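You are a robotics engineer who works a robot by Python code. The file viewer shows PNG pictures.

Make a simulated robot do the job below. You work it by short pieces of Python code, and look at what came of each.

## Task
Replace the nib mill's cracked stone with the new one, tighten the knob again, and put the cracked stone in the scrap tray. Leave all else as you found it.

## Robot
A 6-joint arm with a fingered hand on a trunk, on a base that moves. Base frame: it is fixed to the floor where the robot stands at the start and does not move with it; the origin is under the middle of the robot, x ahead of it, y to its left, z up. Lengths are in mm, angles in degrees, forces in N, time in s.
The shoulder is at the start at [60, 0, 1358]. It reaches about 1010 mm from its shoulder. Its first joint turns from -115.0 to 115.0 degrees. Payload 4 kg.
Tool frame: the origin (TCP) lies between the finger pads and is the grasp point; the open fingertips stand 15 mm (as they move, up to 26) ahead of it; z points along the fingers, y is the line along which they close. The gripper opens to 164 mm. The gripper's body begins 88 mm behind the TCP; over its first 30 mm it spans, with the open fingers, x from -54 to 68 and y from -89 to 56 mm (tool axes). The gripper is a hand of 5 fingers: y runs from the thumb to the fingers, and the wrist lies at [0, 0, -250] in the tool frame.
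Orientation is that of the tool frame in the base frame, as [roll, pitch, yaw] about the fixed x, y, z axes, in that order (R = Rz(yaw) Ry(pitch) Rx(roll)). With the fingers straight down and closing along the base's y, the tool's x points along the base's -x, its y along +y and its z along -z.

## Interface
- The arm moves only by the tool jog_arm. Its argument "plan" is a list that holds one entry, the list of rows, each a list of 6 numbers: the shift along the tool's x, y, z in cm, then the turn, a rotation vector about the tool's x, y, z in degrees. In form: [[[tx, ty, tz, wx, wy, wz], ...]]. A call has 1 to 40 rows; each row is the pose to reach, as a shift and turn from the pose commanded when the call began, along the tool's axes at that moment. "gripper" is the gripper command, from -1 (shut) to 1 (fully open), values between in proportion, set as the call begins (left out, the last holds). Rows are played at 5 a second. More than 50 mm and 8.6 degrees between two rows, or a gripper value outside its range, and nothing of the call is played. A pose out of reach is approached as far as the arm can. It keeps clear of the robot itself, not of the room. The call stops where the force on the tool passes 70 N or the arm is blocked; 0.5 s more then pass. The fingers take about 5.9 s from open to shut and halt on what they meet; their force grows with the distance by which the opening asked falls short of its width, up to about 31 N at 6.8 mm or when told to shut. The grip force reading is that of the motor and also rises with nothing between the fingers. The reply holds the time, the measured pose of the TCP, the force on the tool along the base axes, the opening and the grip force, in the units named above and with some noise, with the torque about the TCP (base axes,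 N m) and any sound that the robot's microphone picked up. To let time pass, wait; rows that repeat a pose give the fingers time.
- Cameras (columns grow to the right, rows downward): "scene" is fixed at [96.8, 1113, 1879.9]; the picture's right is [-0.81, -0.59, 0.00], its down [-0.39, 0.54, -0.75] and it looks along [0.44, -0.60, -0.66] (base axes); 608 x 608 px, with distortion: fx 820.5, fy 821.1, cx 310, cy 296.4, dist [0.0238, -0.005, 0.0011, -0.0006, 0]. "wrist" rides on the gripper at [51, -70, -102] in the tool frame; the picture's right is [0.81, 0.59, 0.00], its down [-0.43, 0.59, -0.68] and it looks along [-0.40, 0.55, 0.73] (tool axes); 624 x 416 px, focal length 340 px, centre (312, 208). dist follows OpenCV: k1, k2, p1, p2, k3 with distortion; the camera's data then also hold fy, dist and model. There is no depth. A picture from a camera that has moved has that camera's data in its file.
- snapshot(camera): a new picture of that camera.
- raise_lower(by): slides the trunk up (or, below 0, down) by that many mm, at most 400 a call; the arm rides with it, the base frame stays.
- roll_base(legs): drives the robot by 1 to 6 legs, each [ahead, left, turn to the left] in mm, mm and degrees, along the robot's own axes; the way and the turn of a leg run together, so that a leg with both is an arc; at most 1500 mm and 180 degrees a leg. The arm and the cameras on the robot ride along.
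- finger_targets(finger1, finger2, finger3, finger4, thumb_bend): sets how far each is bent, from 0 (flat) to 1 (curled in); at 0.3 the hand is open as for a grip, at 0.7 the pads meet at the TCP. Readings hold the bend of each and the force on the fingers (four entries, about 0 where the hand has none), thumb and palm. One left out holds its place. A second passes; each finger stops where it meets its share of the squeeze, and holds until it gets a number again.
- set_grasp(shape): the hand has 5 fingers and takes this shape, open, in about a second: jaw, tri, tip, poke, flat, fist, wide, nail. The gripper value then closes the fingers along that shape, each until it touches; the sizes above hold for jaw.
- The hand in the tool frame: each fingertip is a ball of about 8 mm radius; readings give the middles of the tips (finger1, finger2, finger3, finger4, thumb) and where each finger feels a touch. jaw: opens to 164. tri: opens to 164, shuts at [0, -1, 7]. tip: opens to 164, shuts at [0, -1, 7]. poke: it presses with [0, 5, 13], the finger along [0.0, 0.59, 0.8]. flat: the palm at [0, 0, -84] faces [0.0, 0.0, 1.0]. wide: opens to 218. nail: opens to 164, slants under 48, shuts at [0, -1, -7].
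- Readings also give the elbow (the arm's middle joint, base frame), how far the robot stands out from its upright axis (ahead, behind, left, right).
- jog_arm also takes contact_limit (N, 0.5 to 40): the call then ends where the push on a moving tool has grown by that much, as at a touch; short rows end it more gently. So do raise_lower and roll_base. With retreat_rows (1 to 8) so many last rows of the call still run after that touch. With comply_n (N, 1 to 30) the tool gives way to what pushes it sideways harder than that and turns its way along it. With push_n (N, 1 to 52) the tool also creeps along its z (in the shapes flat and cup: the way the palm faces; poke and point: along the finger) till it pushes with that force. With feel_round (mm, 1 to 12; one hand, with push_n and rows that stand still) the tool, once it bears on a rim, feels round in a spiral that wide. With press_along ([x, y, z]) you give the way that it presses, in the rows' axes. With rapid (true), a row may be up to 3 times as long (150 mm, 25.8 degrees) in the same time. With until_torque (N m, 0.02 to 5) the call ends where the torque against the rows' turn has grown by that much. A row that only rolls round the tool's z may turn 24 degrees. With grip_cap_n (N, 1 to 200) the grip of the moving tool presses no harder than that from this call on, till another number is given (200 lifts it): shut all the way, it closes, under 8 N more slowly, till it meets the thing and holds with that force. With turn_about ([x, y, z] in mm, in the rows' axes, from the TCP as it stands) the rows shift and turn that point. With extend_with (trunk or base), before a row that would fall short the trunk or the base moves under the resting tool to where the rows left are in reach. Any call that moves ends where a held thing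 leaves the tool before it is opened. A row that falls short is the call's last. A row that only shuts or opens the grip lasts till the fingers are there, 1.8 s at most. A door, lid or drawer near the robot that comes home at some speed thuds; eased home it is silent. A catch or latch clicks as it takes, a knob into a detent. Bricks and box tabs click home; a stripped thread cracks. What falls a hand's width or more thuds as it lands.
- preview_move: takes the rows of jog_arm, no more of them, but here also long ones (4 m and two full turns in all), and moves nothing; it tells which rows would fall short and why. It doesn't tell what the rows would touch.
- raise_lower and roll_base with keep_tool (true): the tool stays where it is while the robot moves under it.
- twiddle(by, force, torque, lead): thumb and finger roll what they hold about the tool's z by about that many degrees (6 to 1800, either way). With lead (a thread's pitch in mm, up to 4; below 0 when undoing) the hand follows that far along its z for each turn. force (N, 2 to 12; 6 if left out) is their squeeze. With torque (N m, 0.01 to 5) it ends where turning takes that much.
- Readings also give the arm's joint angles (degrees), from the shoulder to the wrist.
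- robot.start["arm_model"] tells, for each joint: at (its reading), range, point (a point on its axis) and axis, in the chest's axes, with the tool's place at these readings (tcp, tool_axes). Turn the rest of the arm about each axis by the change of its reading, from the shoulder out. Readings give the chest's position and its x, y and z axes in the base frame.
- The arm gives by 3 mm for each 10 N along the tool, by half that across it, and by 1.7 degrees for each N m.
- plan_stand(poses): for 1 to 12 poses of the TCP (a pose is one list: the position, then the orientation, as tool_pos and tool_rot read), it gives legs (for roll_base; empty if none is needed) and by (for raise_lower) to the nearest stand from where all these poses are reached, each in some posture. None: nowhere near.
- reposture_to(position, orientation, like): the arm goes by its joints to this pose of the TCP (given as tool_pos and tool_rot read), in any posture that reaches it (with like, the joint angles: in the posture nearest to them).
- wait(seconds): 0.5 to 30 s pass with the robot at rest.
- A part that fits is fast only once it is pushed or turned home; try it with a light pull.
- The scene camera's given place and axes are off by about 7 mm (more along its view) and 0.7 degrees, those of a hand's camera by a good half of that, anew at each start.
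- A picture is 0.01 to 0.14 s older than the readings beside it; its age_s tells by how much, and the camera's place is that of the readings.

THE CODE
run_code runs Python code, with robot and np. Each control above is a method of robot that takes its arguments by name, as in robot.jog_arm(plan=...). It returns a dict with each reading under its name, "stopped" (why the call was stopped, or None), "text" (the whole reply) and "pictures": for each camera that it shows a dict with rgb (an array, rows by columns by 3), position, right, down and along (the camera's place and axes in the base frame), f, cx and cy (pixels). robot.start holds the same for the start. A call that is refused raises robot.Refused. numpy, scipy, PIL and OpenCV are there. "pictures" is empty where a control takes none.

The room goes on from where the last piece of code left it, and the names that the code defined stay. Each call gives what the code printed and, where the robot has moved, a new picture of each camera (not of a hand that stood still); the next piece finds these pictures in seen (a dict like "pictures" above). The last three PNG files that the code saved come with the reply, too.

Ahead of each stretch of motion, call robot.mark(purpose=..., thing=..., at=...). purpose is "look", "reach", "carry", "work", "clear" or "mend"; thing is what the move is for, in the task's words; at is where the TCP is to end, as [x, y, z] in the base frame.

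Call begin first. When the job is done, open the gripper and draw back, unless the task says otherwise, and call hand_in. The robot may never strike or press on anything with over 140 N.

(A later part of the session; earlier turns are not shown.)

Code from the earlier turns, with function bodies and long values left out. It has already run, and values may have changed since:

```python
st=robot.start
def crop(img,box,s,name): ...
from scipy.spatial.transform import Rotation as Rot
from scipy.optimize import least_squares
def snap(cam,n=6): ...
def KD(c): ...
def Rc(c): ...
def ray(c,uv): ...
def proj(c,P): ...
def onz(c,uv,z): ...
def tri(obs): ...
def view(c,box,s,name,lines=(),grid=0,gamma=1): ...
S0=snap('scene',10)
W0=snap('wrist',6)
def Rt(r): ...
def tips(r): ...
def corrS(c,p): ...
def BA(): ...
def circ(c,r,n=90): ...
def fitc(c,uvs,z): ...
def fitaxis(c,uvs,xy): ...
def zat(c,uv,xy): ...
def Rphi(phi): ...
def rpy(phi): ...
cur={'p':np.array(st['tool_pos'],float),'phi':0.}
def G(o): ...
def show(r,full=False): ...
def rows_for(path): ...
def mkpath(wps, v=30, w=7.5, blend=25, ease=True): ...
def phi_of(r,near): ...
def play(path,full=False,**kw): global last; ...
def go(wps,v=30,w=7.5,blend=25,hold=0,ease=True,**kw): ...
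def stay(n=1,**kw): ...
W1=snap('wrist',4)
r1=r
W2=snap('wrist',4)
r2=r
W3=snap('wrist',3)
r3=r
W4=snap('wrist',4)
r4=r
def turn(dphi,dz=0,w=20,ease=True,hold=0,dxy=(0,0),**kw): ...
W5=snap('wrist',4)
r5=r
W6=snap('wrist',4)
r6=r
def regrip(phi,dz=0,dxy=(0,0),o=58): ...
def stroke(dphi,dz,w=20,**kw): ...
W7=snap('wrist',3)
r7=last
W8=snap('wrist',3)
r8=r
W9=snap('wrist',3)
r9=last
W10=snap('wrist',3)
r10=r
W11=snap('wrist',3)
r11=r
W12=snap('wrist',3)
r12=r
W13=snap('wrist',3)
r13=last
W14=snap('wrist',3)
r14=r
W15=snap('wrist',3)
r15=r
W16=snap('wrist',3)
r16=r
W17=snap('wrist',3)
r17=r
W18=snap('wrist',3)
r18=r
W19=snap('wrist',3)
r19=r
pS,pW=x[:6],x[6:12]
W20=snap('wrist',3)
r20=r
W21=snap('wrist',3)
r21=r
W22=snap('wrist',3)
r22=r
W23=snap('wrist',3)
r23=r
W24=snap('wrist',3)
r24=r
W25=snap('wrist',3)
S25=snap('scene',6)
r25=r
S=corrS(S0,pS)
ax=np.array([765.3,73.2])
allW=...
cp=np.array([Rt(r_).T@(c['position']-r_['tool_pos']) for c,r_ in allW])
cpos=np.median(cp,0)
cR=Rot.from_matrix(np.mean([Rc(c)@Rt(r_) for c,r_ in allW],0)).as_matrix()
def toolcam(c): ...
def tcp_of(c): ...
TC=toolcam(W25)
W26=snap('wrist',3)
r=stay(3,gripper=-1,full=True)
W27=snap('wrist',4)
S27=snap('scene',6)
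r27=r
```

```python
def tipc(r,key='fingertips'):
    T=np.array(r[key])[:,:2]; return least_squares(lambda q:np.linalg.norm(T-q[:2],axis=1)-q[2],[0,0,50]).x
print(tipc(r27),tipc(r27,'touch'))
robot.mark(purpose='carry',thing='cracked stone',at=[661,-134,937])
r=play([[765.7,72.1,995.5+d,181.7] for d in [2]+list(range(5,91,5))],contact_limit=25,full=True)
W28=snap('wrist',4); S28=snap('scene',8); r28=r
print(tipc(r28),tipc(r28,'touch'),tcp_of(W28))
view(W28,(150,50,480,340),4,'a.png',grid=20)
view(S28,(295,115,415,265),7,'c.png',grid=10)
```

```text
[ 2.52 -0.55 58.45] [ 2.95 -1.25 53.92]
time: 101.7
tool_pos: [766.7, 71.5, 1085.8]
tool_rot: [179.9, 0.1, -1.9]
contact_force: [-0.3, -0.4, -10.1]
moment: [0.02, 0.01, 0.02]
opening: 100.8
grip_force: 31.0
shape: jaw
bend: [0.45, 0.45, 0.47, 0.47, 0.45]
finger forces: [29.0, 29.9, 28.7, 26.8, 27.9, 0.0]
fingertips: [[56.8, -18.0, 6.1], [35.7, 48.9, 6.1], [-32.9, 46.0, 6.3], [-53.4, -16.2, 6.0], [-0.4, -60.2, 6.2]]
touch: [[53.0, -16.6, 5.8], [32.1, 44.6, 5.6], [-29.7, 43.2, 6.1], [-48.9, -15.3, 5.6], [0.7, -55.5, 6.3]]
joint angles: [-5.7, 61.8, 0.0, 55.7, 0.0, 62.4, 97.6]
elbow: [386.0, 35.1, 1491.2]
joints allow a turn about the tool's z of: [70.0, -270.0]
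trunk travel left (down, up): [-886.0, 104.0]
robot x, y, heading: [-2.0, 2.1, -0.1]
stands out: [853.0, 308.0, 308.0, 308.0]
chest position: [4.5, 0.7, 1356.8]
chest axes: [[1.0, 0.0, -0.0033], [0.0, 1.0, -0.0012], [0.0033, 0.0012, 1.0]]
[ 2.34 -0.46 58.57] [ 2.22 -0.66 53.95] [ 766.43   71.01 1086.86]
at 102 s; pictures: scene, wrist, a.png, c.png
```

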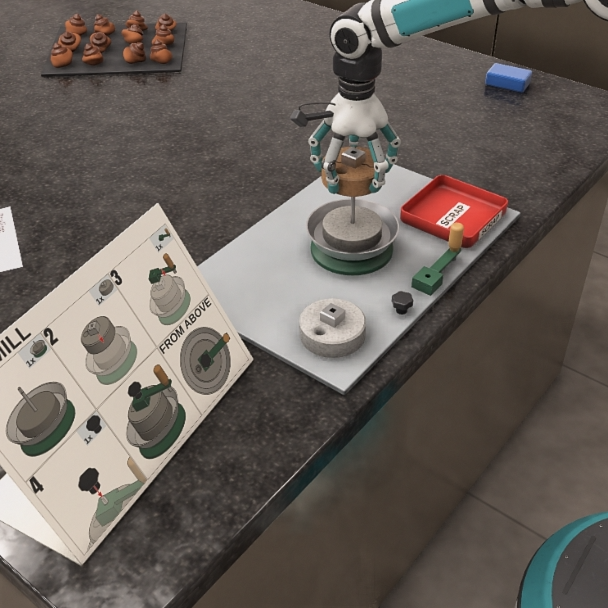

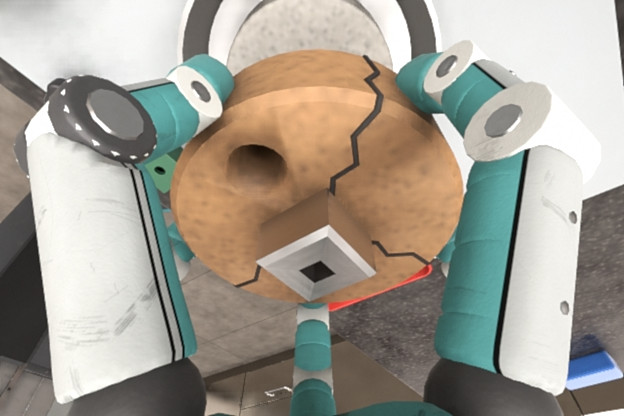

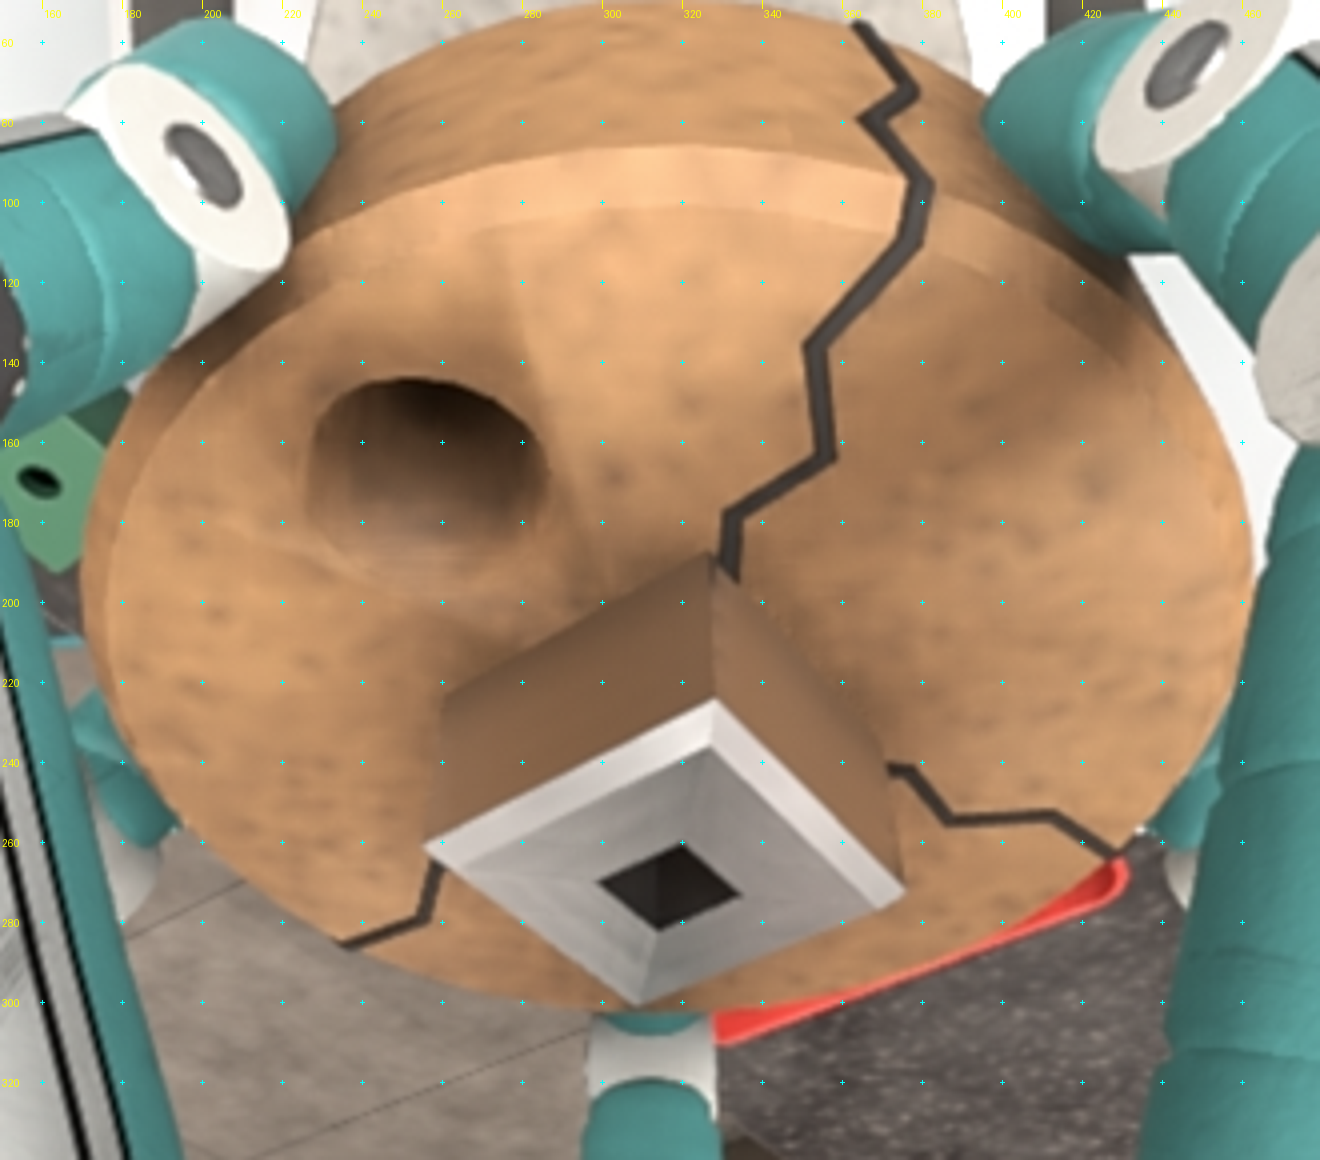

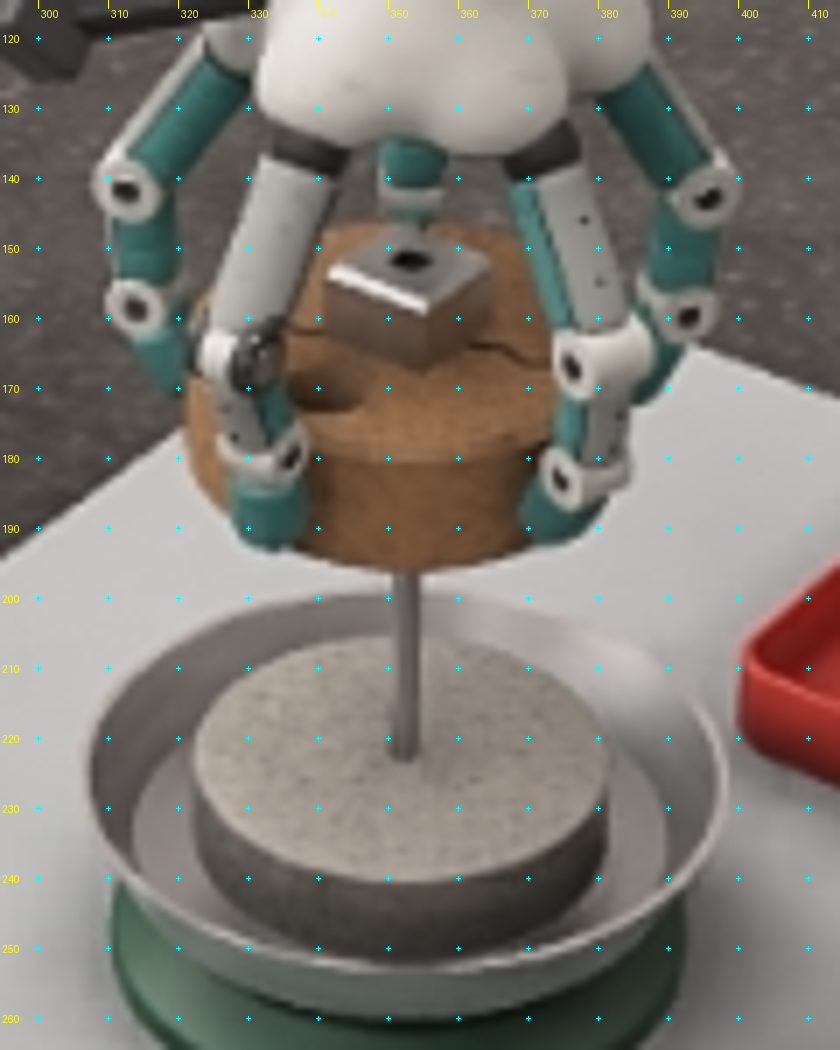

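```python
r=go([[659,-135,1086,181.7],[659,-135,952,181.7]],v=30,blend=55)
S29=snap('scene',4); W29=snap('wrist',3); r29=r
r=play([[659,-135,952-d,181.7] for d in np.arange(2.5,26,2.5)],contact_limit=9,full=True)
W30=snap('wrist',3); S30=snap('scene',6); r30=r
view(S30,(390,140,530,260),7,'c.png',grid=10)
```

```text
{'stopped': None, 'time': 105.5, 'tool_pos': [662.4, -137.5, 952.0], 'tool_rot': [-180.0, 0.1, -1.9], 'contact_force': [0.1, -0.4, -10.0], 'moment': [-0.04, 0.03, 0.02], 'opening': 100.8, 'grip_force': 30.3, 'bend': [0.45, 0.45, 0.46, 0.47, 0.45], 'finger forces': [27.7, 30.3, 29.9, 27.1, 27.1, 0.0], 'fingertips': [[57.1, -17.1, 6.6], [35.7, 48.9, 6.1], [-32.9, 46.0, 6.3], [-53.4, -16.2, 6.0], [-0.4, -60.2, 6.2]], 'joint angles': [12.9, 61.5, 0.0, 79.2, 0.0, 39.2, 79.0]}
time: 107.8
tool_pos: [661.1, -135.2, 937.0]
tool_rot: [179.9, 0.0, -1.9]
contact_force: [-0.7, 0.2, -8.1]
moment: [-0.07, -0.01, 0.01]
opening: 100.3
grip_force: 30.8
shape: jaw
bend: [0.45, 0.45, 0.46, 0.47, 0.45]
finger forces: [27.7, 30.9, 31.3, 26.6, 27.6, 0.0]
fingertips: [[57.1, -17.1, 6.6], [35.7, 48.9, 6.1], [-32.9, 46.0, 6.3], [-53.4, -16.2, 6.0], [-0.1, -58.5, 5.9]]
touch: [[52.7, -16.2, 5.5], [31.4, 45.2, 6.2], [-30.6, 43.5, 6.6], [-48.7, -15.3, 6.0], [1.1, -55.1, 5.5]]
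joint angles: [12.7, 63.0, 0.0, 79.0, -0.1, 37.8, 79.2]
elbow: [382.9, -70.5, 1480.5]
joints allow a turn about the tool's z of: [90.0, -250.0]
trunk travel left (down, up): [-887.0, 103.0]
robot x, y, heading: [-2.0, 2.1, -0.1]
stands out: [746.0, 308.0, 308.0, 308.0]
chest position: [3.9, -0.3, 1357.6]
chest axes: [[1.0, 0.0, -0.0027], [0.0, 1.0, -0.0001], [0.0027, 0.0001, 1.0]]
stopped in row 9: the force on the tool changed by as much as was asked; the commanded pose now lies on the row's line, as far along as the tool got
at 108 s; pictures: scene, wrist, c.png
```

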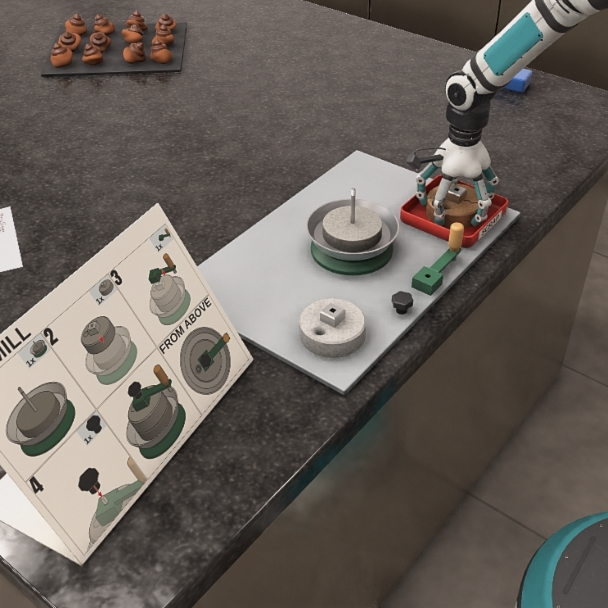

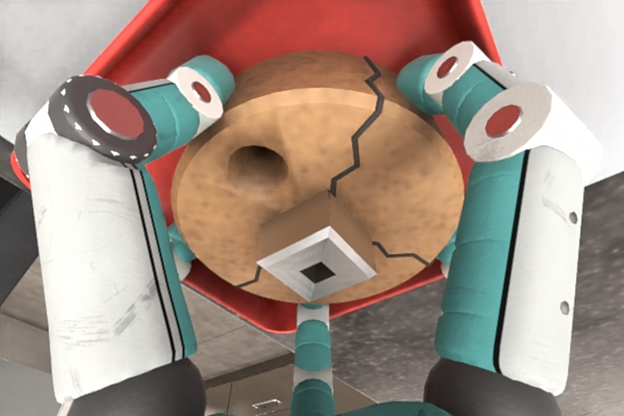

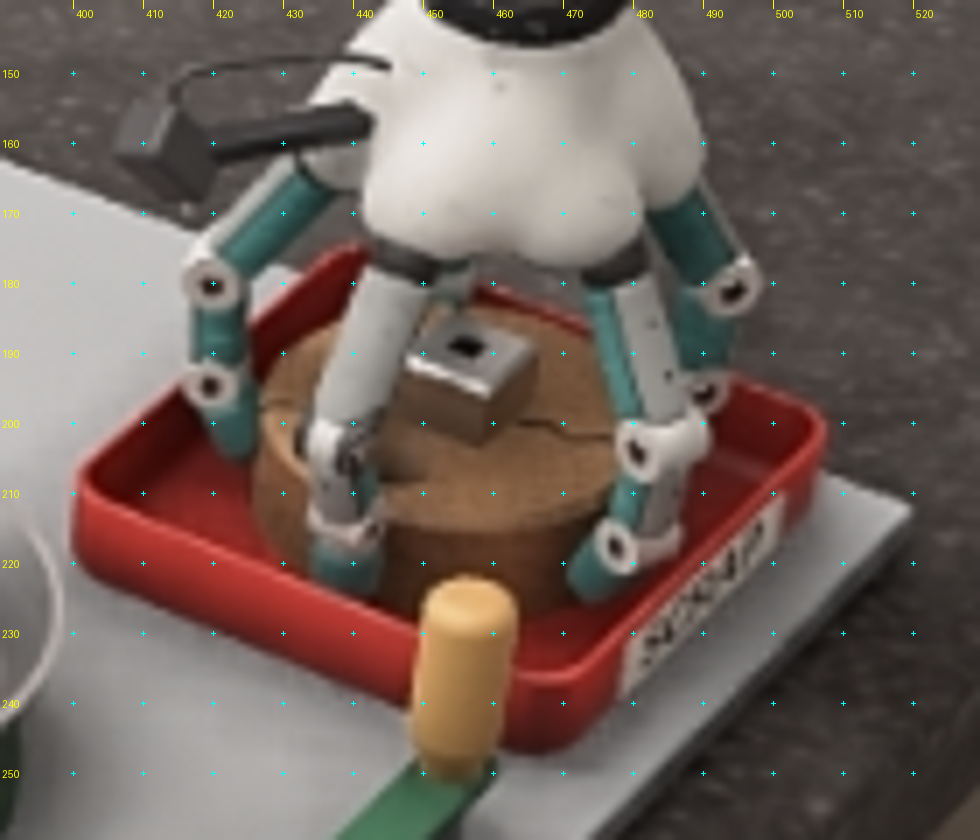

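```python
cur['phi']=181.7; cur['p']=np.array([660.3,-135,936.7])
robot.mark(purpose='clear',thing='cracked stone',at=[660,-135,1020])
r=stay(1,gripper=G(116))
robot.mark(purpose='reach',thing='new stone',at=[662,285,932])
r=go([[660.3,-135,1050,181.7],[662,285,1050,181.7],[662,285,995,181.7]],v=38,blend=[45,40])
W31=snap('wrist',3); S31=snap('scene',6); r31=r
view(W31,(170,0,460,260),4,'a.png',grid=20)
view(S31,(290,140,530,270),5,'c.png',grid=10)
print(tcp_of(W31))
```

```text
{'stopped': None, 'time': 109.2, 'tool_pos': [660.9, -132.9, 935.9], 'tool_rot': [-180.0, 0.0, -1.9], 'contact_force': [-0.9, -0.9, 0.5], 'moment': [0.02, -0.04, 0.0], 'opening': 115.9, 'grip_force': 0.0, 'bend': [0.42, 0.41, 0.41, 0.41, 0.42], 'finger forces': [0.8, 0.0, 0.0, 0.0, 0.0, 0.0], 'fingertips': [[63.8, -20.3, 6.9], [39.6, 53.6, 5.8], [-38.2, 53.4, 6.9], [-64.1, -21.0, 7.0], [0.4, -65.9, 5.7]], 'joint angles': [12.6, 63.2, 0.0, 78.7, 0.0, 37.9, 79.2]}
{'stopped': None, 'time': 113.4, 'tool_pos': [663.8, 284.6, 994.0], 'tool_rot': [179.9, 0.0, -1.9], 'contact_force': [0.2, -0.2, -0.7], 'moment': [0.0, 0.01, -0.04], 'opening': 116.4, 'grip_force': 0.1, 'bend': [0.42, 0.42, 0.42, 0.41, 0.42], 'finger forces': [0.0, 0.0, 0.0, 0.0, 0.1, 0.0], 'fingertips': [[63.2, -20.7, 6.8], [39.3, 53.0, 5.8], [-38.2, 53.4, 6.9], [-63.2, -20.5, 7.1], [0.4, -65.9, 5.7]], 'joint angles': [-25.2, 63.2, 0.0, 67.8, 0.0, 48.9, 117.1]}
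[663.   283.68 994.63]
at 113 s; pictures: scene, wrist, a.png, c.png
```

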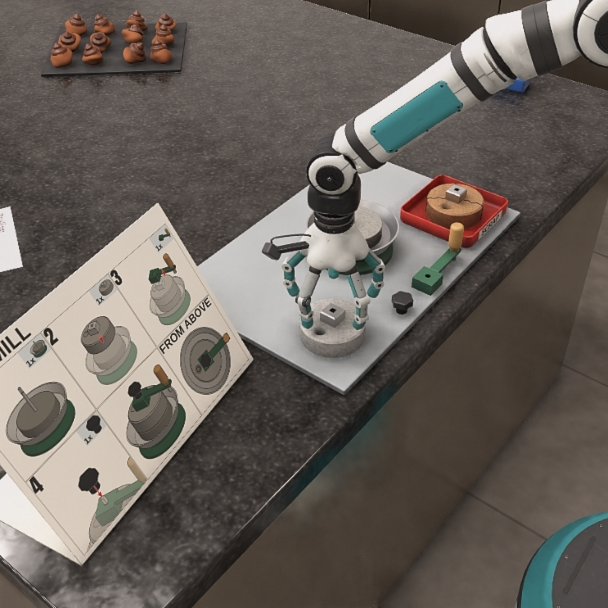

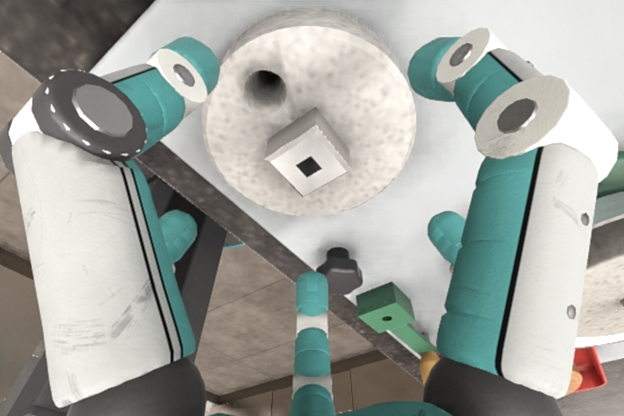

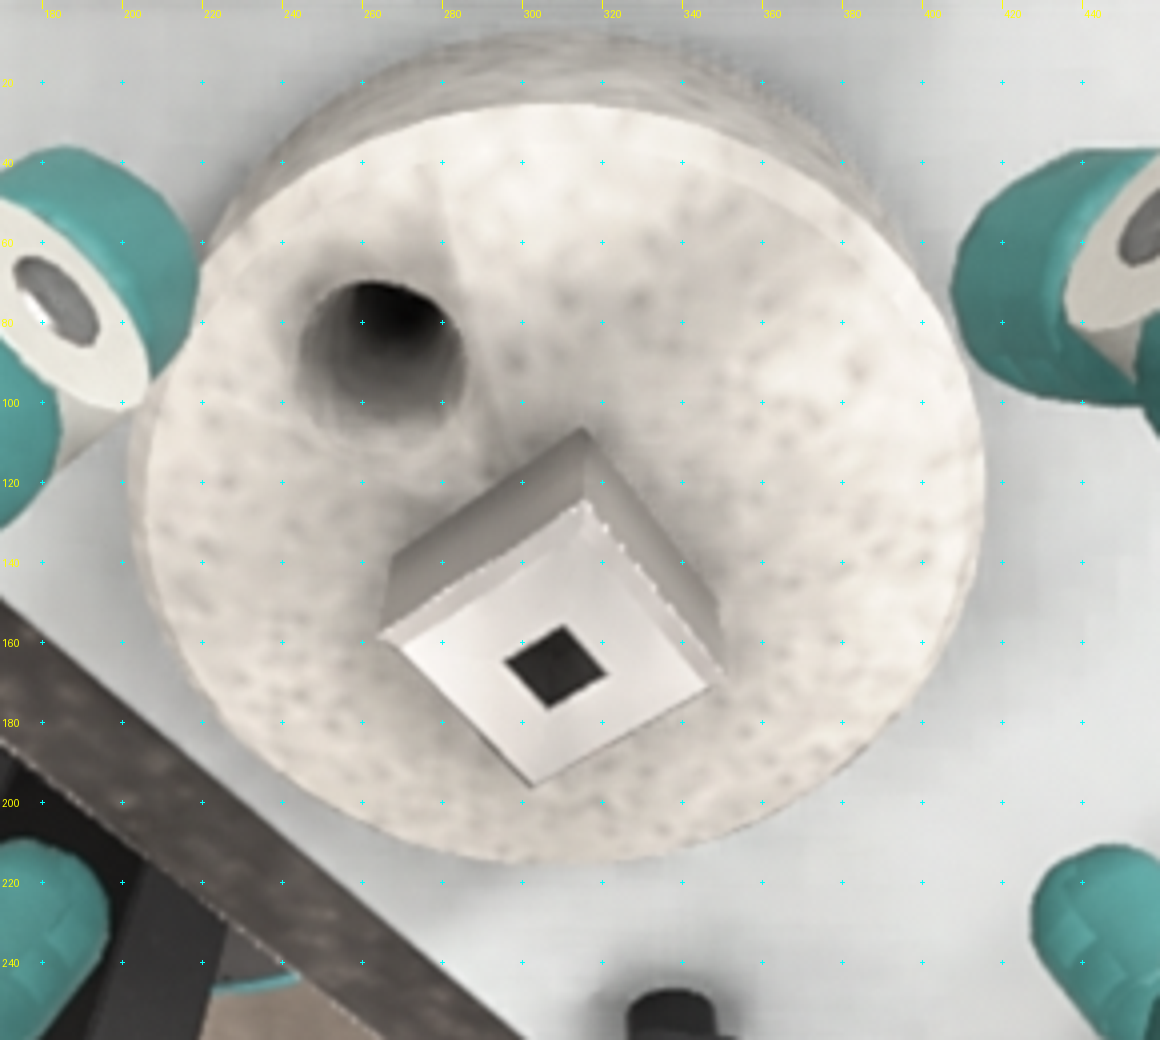

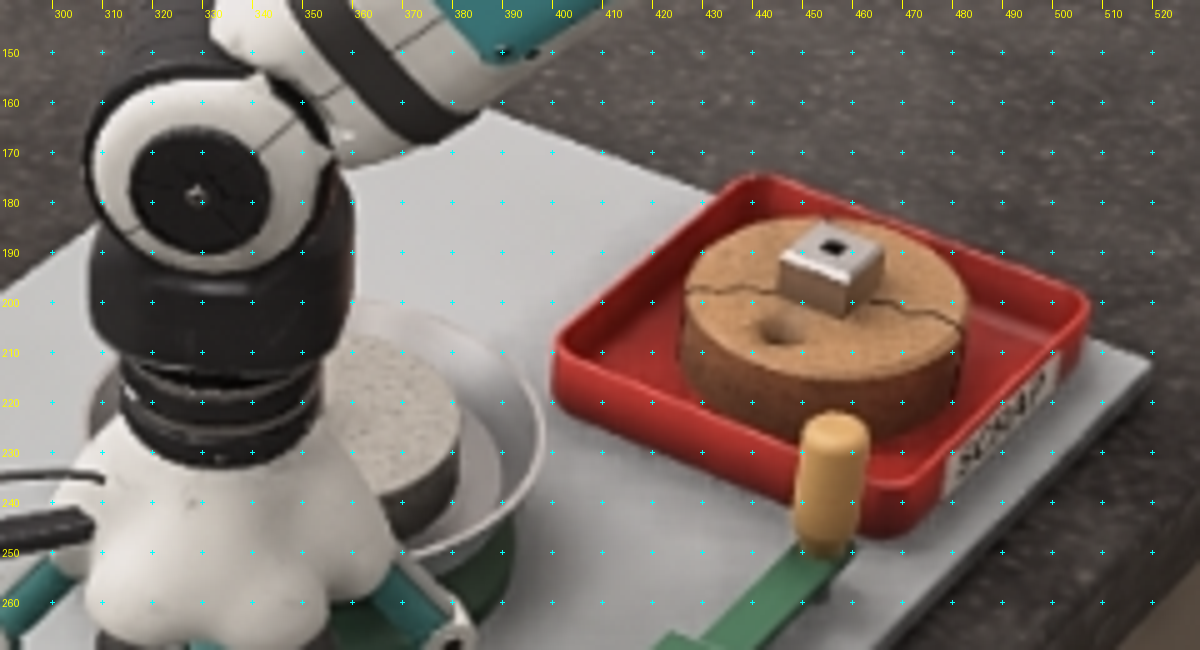

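```python
def quad(c,uvs,z):
    P=np.array([onz(c,uv,z) for uv in uvs]); d=np.roll(P,-1,0)-P
    a=(np.degrees(np.arctan2(d[:,1],d[:,0]))+45)%90-45
    return P.mean(0),np.linalg.norm(d,axis=1),a
for z in (-32,-34,-36): print('old in grip',z,quad(TC,[(320,260.5),(334.7,273),(314.3,282.3),(298.7,270)],z))
for z in (13,15,17): print('old W25',z,onz(TC,(315,184.3),z))
for z in (26,28,30):
    print('new',z,quad(TC,[(310.3,155.3),(321.3,167.8),(306.4,176.7),(295.3,164.6)],z))
    P=np.array([onz(TC,uv,z+2) for uv in [(264,158.5),(315.7,124.5),(351.5,168.5)]]); d=np.diff(P,axis=0); print(np.linalg.norm(d,axis=1),np.degrees(np.arctan2(d[:,1],d[:,0])))
P=np.array([onz(TC,uv,-32) for uv in [(255.3,261),(328,224),(376,272)]]); d=np.diff(P,axis=0); print(np.linalg.norm(d,axis=1),np.degrees(np.arctan2(d[:,1],d[:,0])))
print(tri([(corrS(S0,pS),(332.1,309.7)),(corrS(W1,pW),(581,133)),(corrS(W31,pW),(308.3,166.2))]))
```

```text
old in grip -32 (array([  0.9 ,   1.29, -32.  ]), array([8.65, 8.95, 9.01, 8.9 ]), array([-1.12, -1.89, -0.82,  0.46]))
old in grip -34 (array([  2.44,  -0.91, -34.  ]), array([8.41, 8.7 , 8.76, 8.65]), array([-1.12, -1.89, -0.82,  0.46]))
old in grip -36 (array([  3.97,  -3.11, -36.  ]), array([8.16, 8.45, 8.51, 8.4 ]), array([-1.12, -1.89, -0.82,  0.46]))
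old W25 13 [ 2.13 -0.98 13.  ]
old W25 15 [ 1.21  0.33 15.  ]
old W25 17 [ 0.29  1.64 17.  ]
new 26 (array([-0.11, -3.01, 26.  ]), array([8.63, 8.74, 8.67, 8.65]), array([-0.34, -0.59,  0.24, -0.35]))
[29.56 28.88] [-0.25 89.47]
new 28 (array([-0.97, -1.86, 28.  ]), array([8.77, 8.87, 8.8 , 8.78]), array([-0.34, -0.59,  0.24, -0.35]))
[30.01 29.32] [-0.25 89.47]
new 30 (array([-1.84, -0.72, 30.  ]), array([8.9 , 9.01, 8.94, 8.92]), array([-0.34, -0.59,  0.24, -0.35]))
[30.46 29.75] [-0.25 89.47]
[29.52 29.36] [-0.5  89.69]
(array([662.14, 285.46, 966.73]), [0.1, 0.1, 0.2])
at 113 s; pictures: none, as the robot has not moved
```

```python
r=go([[661.1,286.6,933.2,181.7]],v=16,gripper=G(130))
W32=snap('wrist',3); r32=r
r=stay(3,gripper=-1,full=True)
W33=snap('wrist',4); r33=r
print(tipc(r33),tipc(r33,'touch'),tcp_of(W33))
view(W33,(150,50,480,340),4,'a.png',grid=20)
```

```text
{'stopped': None, 'time': 114.8, 'tool_pos': [660.3, 286.3, 931.6], 'tool_rot': [179.9, 0.0, -1.9], 'contact_force': [0.1, 0.0, 0.0], 'moment': [0.02, -0.01, -0.03], 'opening': 129.0, 'grip_force': 0.0, 'bend': [0.38, 0.38, 0.38, 0.38, 0.39], 'finger forces': [0.1, 0.0, 0.0, 0.0, 0.0, 0.0], 'fingertips': [[69.1, -23.3, 6.0], [43.0, 59.1, 7.0], [-43.1, 59.3, 7.0], [-69.1, -21.5, 7.0], [-0.3, -72.7, 6.3]], 'joint angles': [-25.5, 70.6, 0.0, 63.7, 0.0, 45.6, 117.3]}
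time: 116.9
tool_pos: [659.9, 286.4, 931.1]
tool_rot: [-179.9, -0.1, -1.7]
contact_force: [-1.0, -0.3, -0.1]
mean force: [0.09, -0.08, 0.05]
moment: [0.04, -0.04, 0.09]
opening: 100.3
grip_force: 30.8
shape: jaw
bend: [0.45, 0.45, 0.46, 0.47, 0.45]
finger forces: [27.5, 28.0, 27.7, 26.6, 27.6, 0.1]
fingertips: [[57.3, -18.0, 5.8], [34.6, 47.7, 6.1], [-34.3, 46.8, 5.9], [-52.6, -18.5, 5.7], [0.2, -60.0, 6.2]]
touch: [[51.7, -17.2, 6.2], [32.2, 45.4, 6.2], [-30.7, 43.1, 6.4], [-48.5, -15.7, 6.1], [0.5, -55.3, 6.5]]
joint angles: [-25.5, 70.6, 0.0, 63.9, 0.0, 45.4, 117.1]
elbow: [373.3, 149.3, 1437.5]
joints allow a turn about the tool's z of: [50.0, -290.0]
trunk travel left (down, up): [-887.0, 103.0]
robot x, y, heading: [-2.0, 2.1, -0.1]
stands out: [746.0, 308.0, 382.0, 308.0]
chest position: [3.3, 3.0, 1358.7]
chest axes: [[1.0, 0.0, -0.0022], [0.0, 1.0, -0.0021], [0.0022, 0.0021, 1.0]]
[ 1.84 -0.47 58.56] [ 1.97 -0.   53.88] [659.81 286.27 932.91]
at 117 s; pictures: scene, wrist, a.png
```

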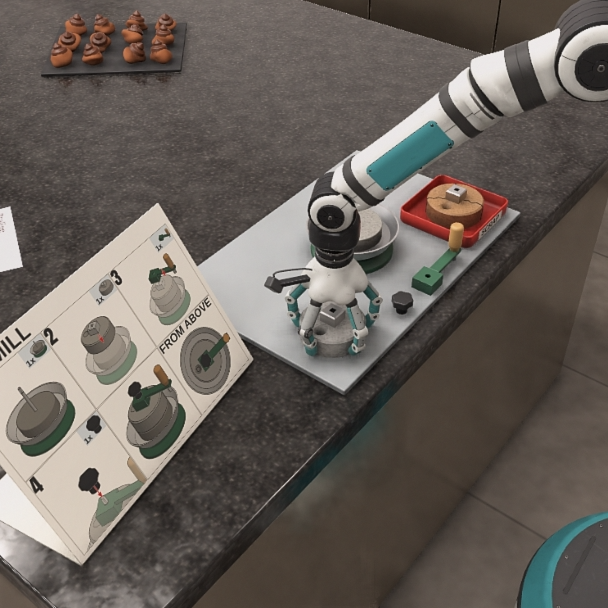

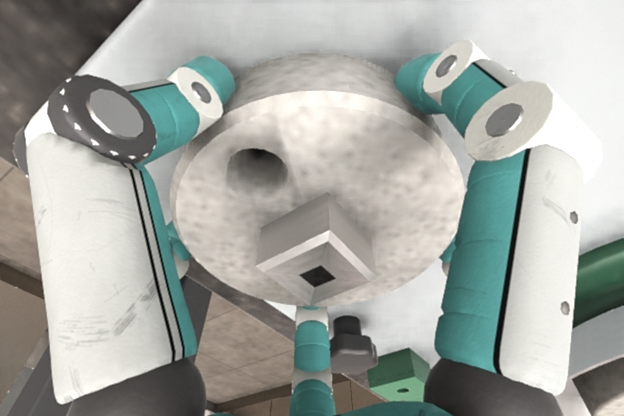

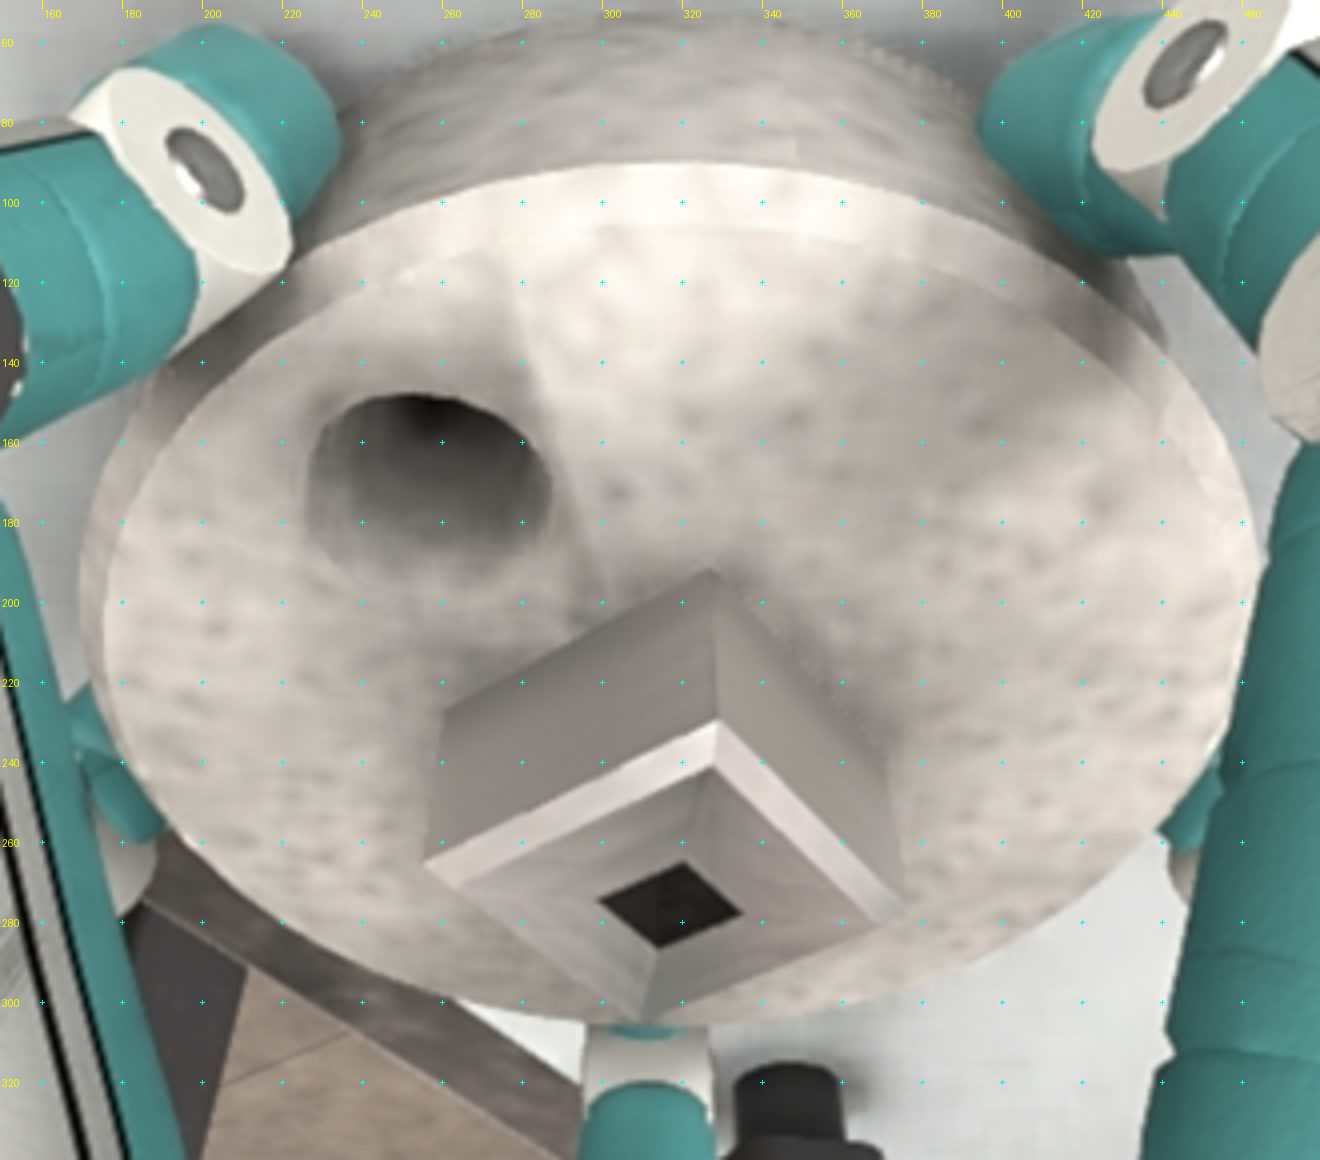

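```python
robot.mark(purpose='carry',thing='new stone',at=[764.5,72.8,995])
r=go([[661.1,286.6,1095,181.7],[764.5,72.8,1095,181.7],[764.5,72.8,1078,181.7]],v=30,blend=[55,12],hold=2,full=True)
W34=snap('wrist',4); S34=snap('scene',8); r34=r
print(tipc(r34),tipc(r34,'touch'),tcp_of(W34))
view(W34,(150,0,480,340),3,'a.png',grid=20)
view(W28,(150,0,480,340),3,'b.png',grid=20)
view(S34,(295,115,415,265),7,'c.png',grid=10)
```

```text
time: 120.4
tool_pos: [763.0, 73.2, 1078.5]
tool_rot: [179.9, 0.1, -1.7]
contact_force: [0.0, 0.1, -9.6]
mean force: [0.23, 0.45, -10.25]
moment: [-0.03, 0.03, -0.01]
opening: 100.1
grip_force: 31.0
shape: jaw
bend: [0.45, 0.45, 0.46, 0.47, 0.45]
finger forces: [28.4, 30.1, 28.7, 27.1, 26.7, 0.0]
fingertips: [[57.3, -18.0, 5.8], [35.6, 47.8, 5.1], [-32.6, 46.1, 6.3], [-52.9, -17.6, 5.7], [0.2, -60.0, 6.2]]
touch: [[53.2, -17.7, 6.6], [32.0, 44.5, 6.3], [-29.8, 43.4, 6.0], [-49.1, -15.7, 6.3], [0.7, -55.3, 6.0]]
joint angles: [-5.9, 61.8, 0.0, 56.9, 0.0, 61.2, 97.7]
elbow: [388.4, 32.5, 1490.5]
joints allow a turn about the tool's z of: [70.0, -270.0]
trunk travel left (down, up): [-887.0, 103.0]
robot x, y, heading: [-2.0, 2.1, -0.1]
stands out: [849.0, 308.0, 308.0, 308.0]
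chest position: [5.0, 1.8, 1359.0]
chest axes: [[1.0, 0.0, -0.0033], [0.0, 1.0, -0.0014], [0.0033, 0.0014, 1.0]]
[ 2.36 -0.77 58.39] [ 2.23 -0.65 54.09] [ 762.56   72.67 1076.44]
at 120 s; pictures: scene, wrist, a.png, b.png, c.png
```

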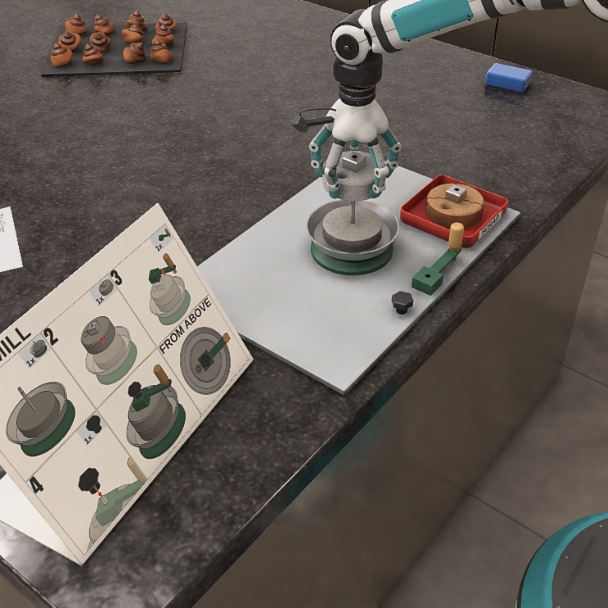

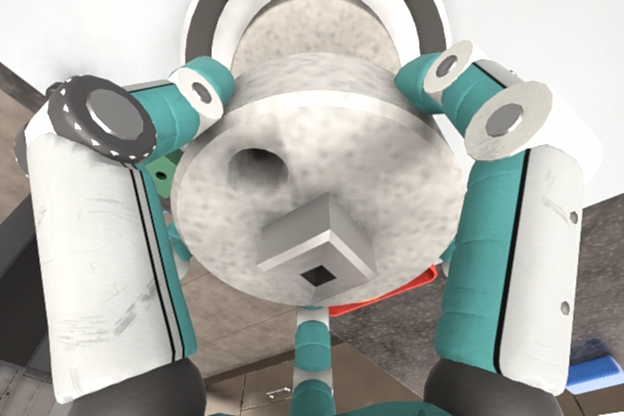

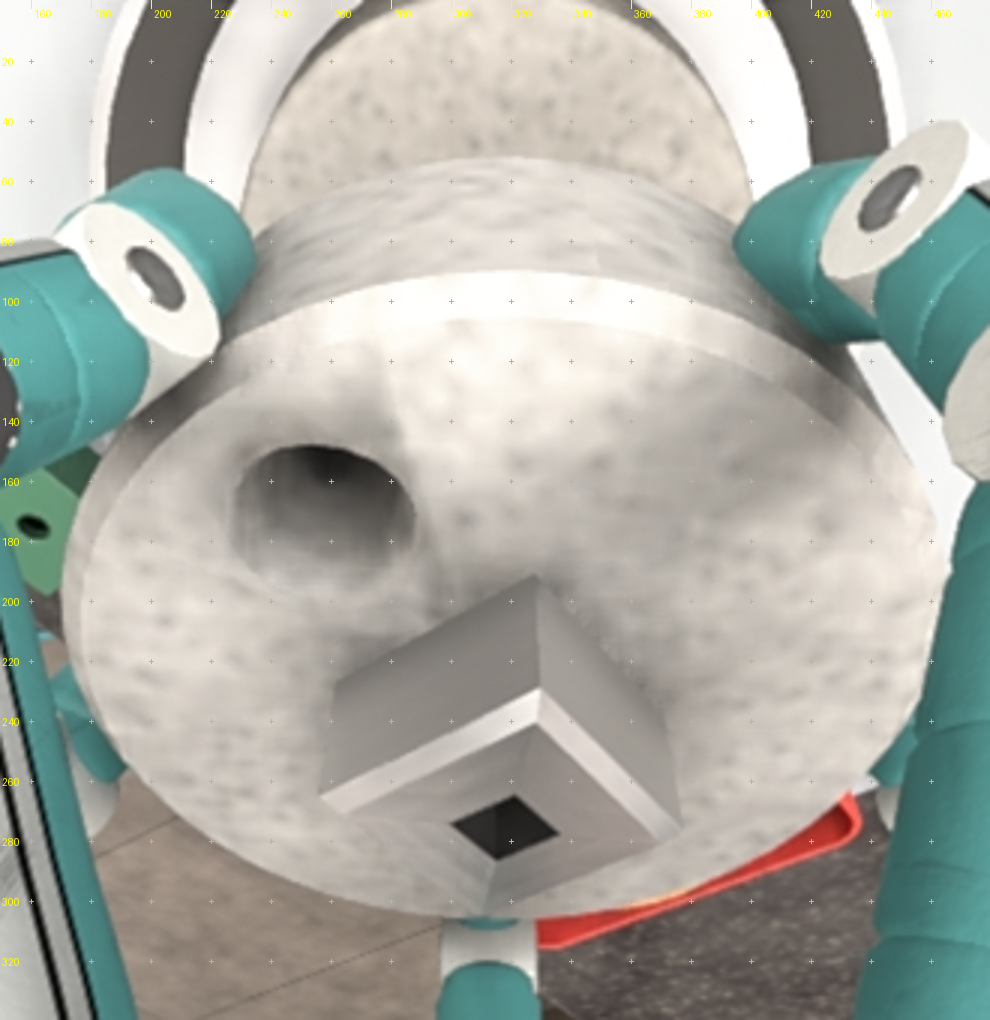

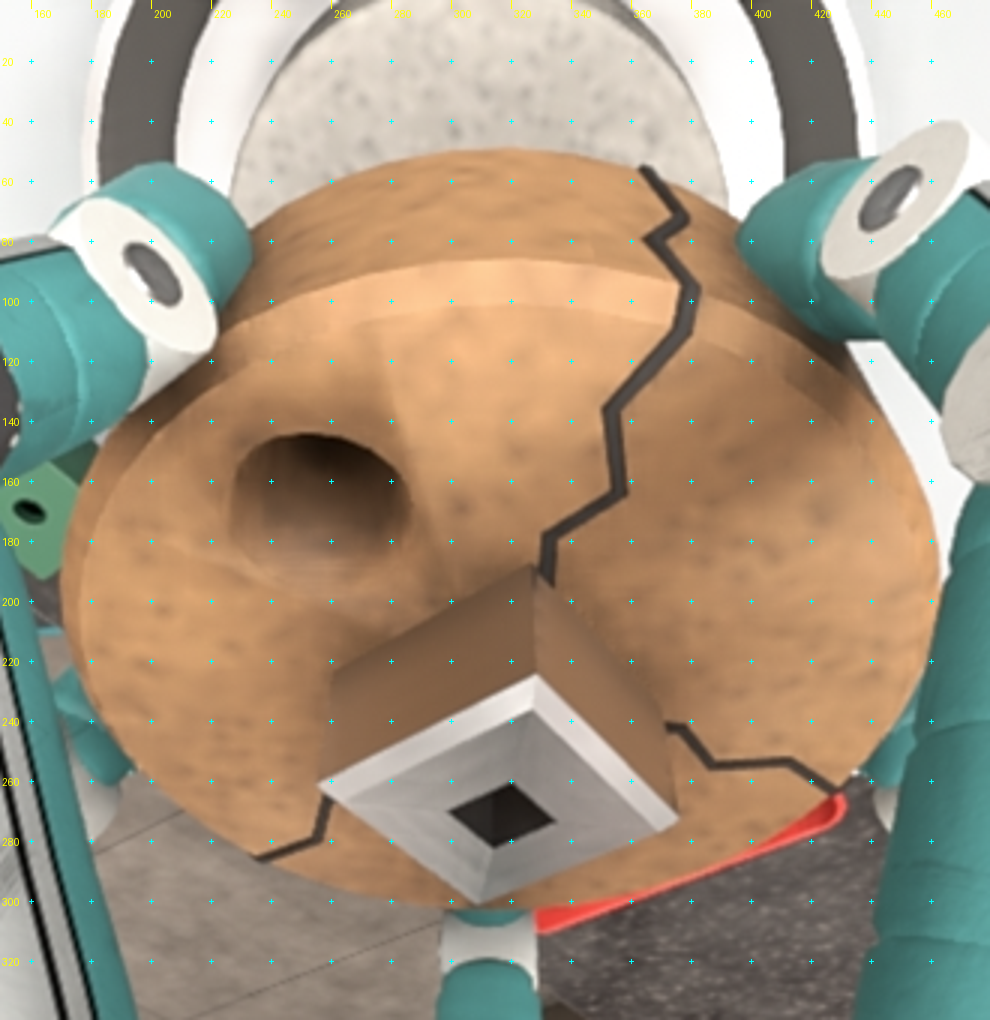

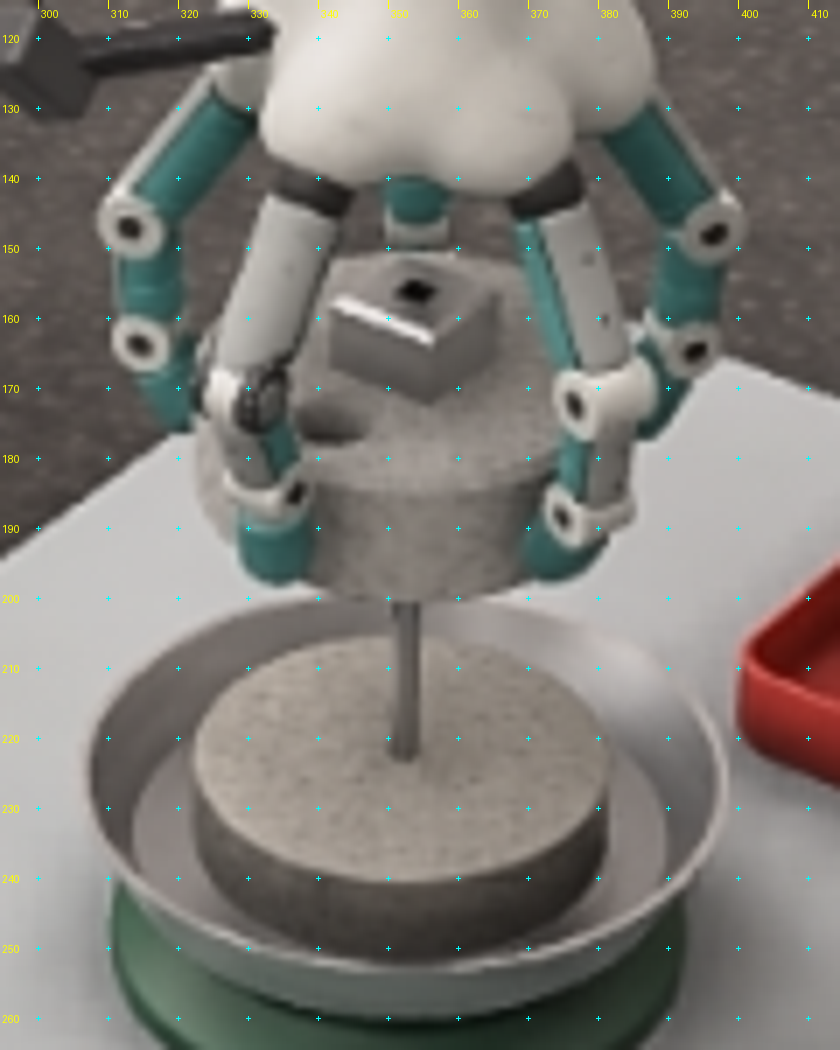

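```python
zs=[1075,1072,1069,1066,1063,1060]+list(range(1056,1005,-5))+[1002,999,997,995,993,991,989]
r=play([[765.1,72.7,z,181.7] for z in zs],contact_limit=9,full=True)
W35=snap('wrist',4); S35=snap('scene',8); r35=r
view(W35,(150,0,480,340),3,'a.png',grid=20)
view(S35,(295,135,415,285),7,'c.png',grid=10)
```

```text
time: 126.1
tool_pos: [764.3, 73.4, 993.5]
tool_rot: [180.0, 0.0, -1.8]
contact_force: [-0.3, 0.8, -6.7]
moment: [0.03, -0.01, -0.02]
opening: 100.0
grip_force: 31.2
shape: jaw
bend: [0.45, 0.45, 0.46, 0.47, 0.45]
finger forces: [29.6, 31.1, 30.1, 26.3, 26.3, 0.0]
fingertips: [[57.3, -18.0, 5.8], [34.8, 48.3, 5.6], [-33.0, 47.5, 5.4], [-52.9, -17.6, 5.7], [0.2, -60.0, 6.2]]
touch: [[51.9, -16.5, 6.2], [32.0, 45.1, 5.7], [-29.9, 42.5, 6.5], [-48.8, -15.8, 5.5], [-0.1, -54.6, 5.9]]
joint angles: [-5.9, 70.9, 0.0, 52.6, 0.0, 56.3, 97.8]
elbow: [406.2, 35.5, 1436.7]
joints allow a turn about the tool's z of: [70.0, -270.0]
trunk travel left (down, up): [-887.0, 103.0]
robot x, y, heading: [-2.0, 2.1, -0.1]
stands out: [851.0, 308.0, 308.0, 308.0]
chest position: [4.8, 1.6, 1358.9]
chest axes: [[1.0, 0.0, -0.0031], [0.0, 1.0, -0.0012], [0.0031, 0.0012, 1.0]]
stopped in row 24: the force on the tool changed by as much as was asked; the commanded pose now lies on the row's line, as far along as the tool got
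at 126 s; pictures: scene, wrist, a.png, c.png
```

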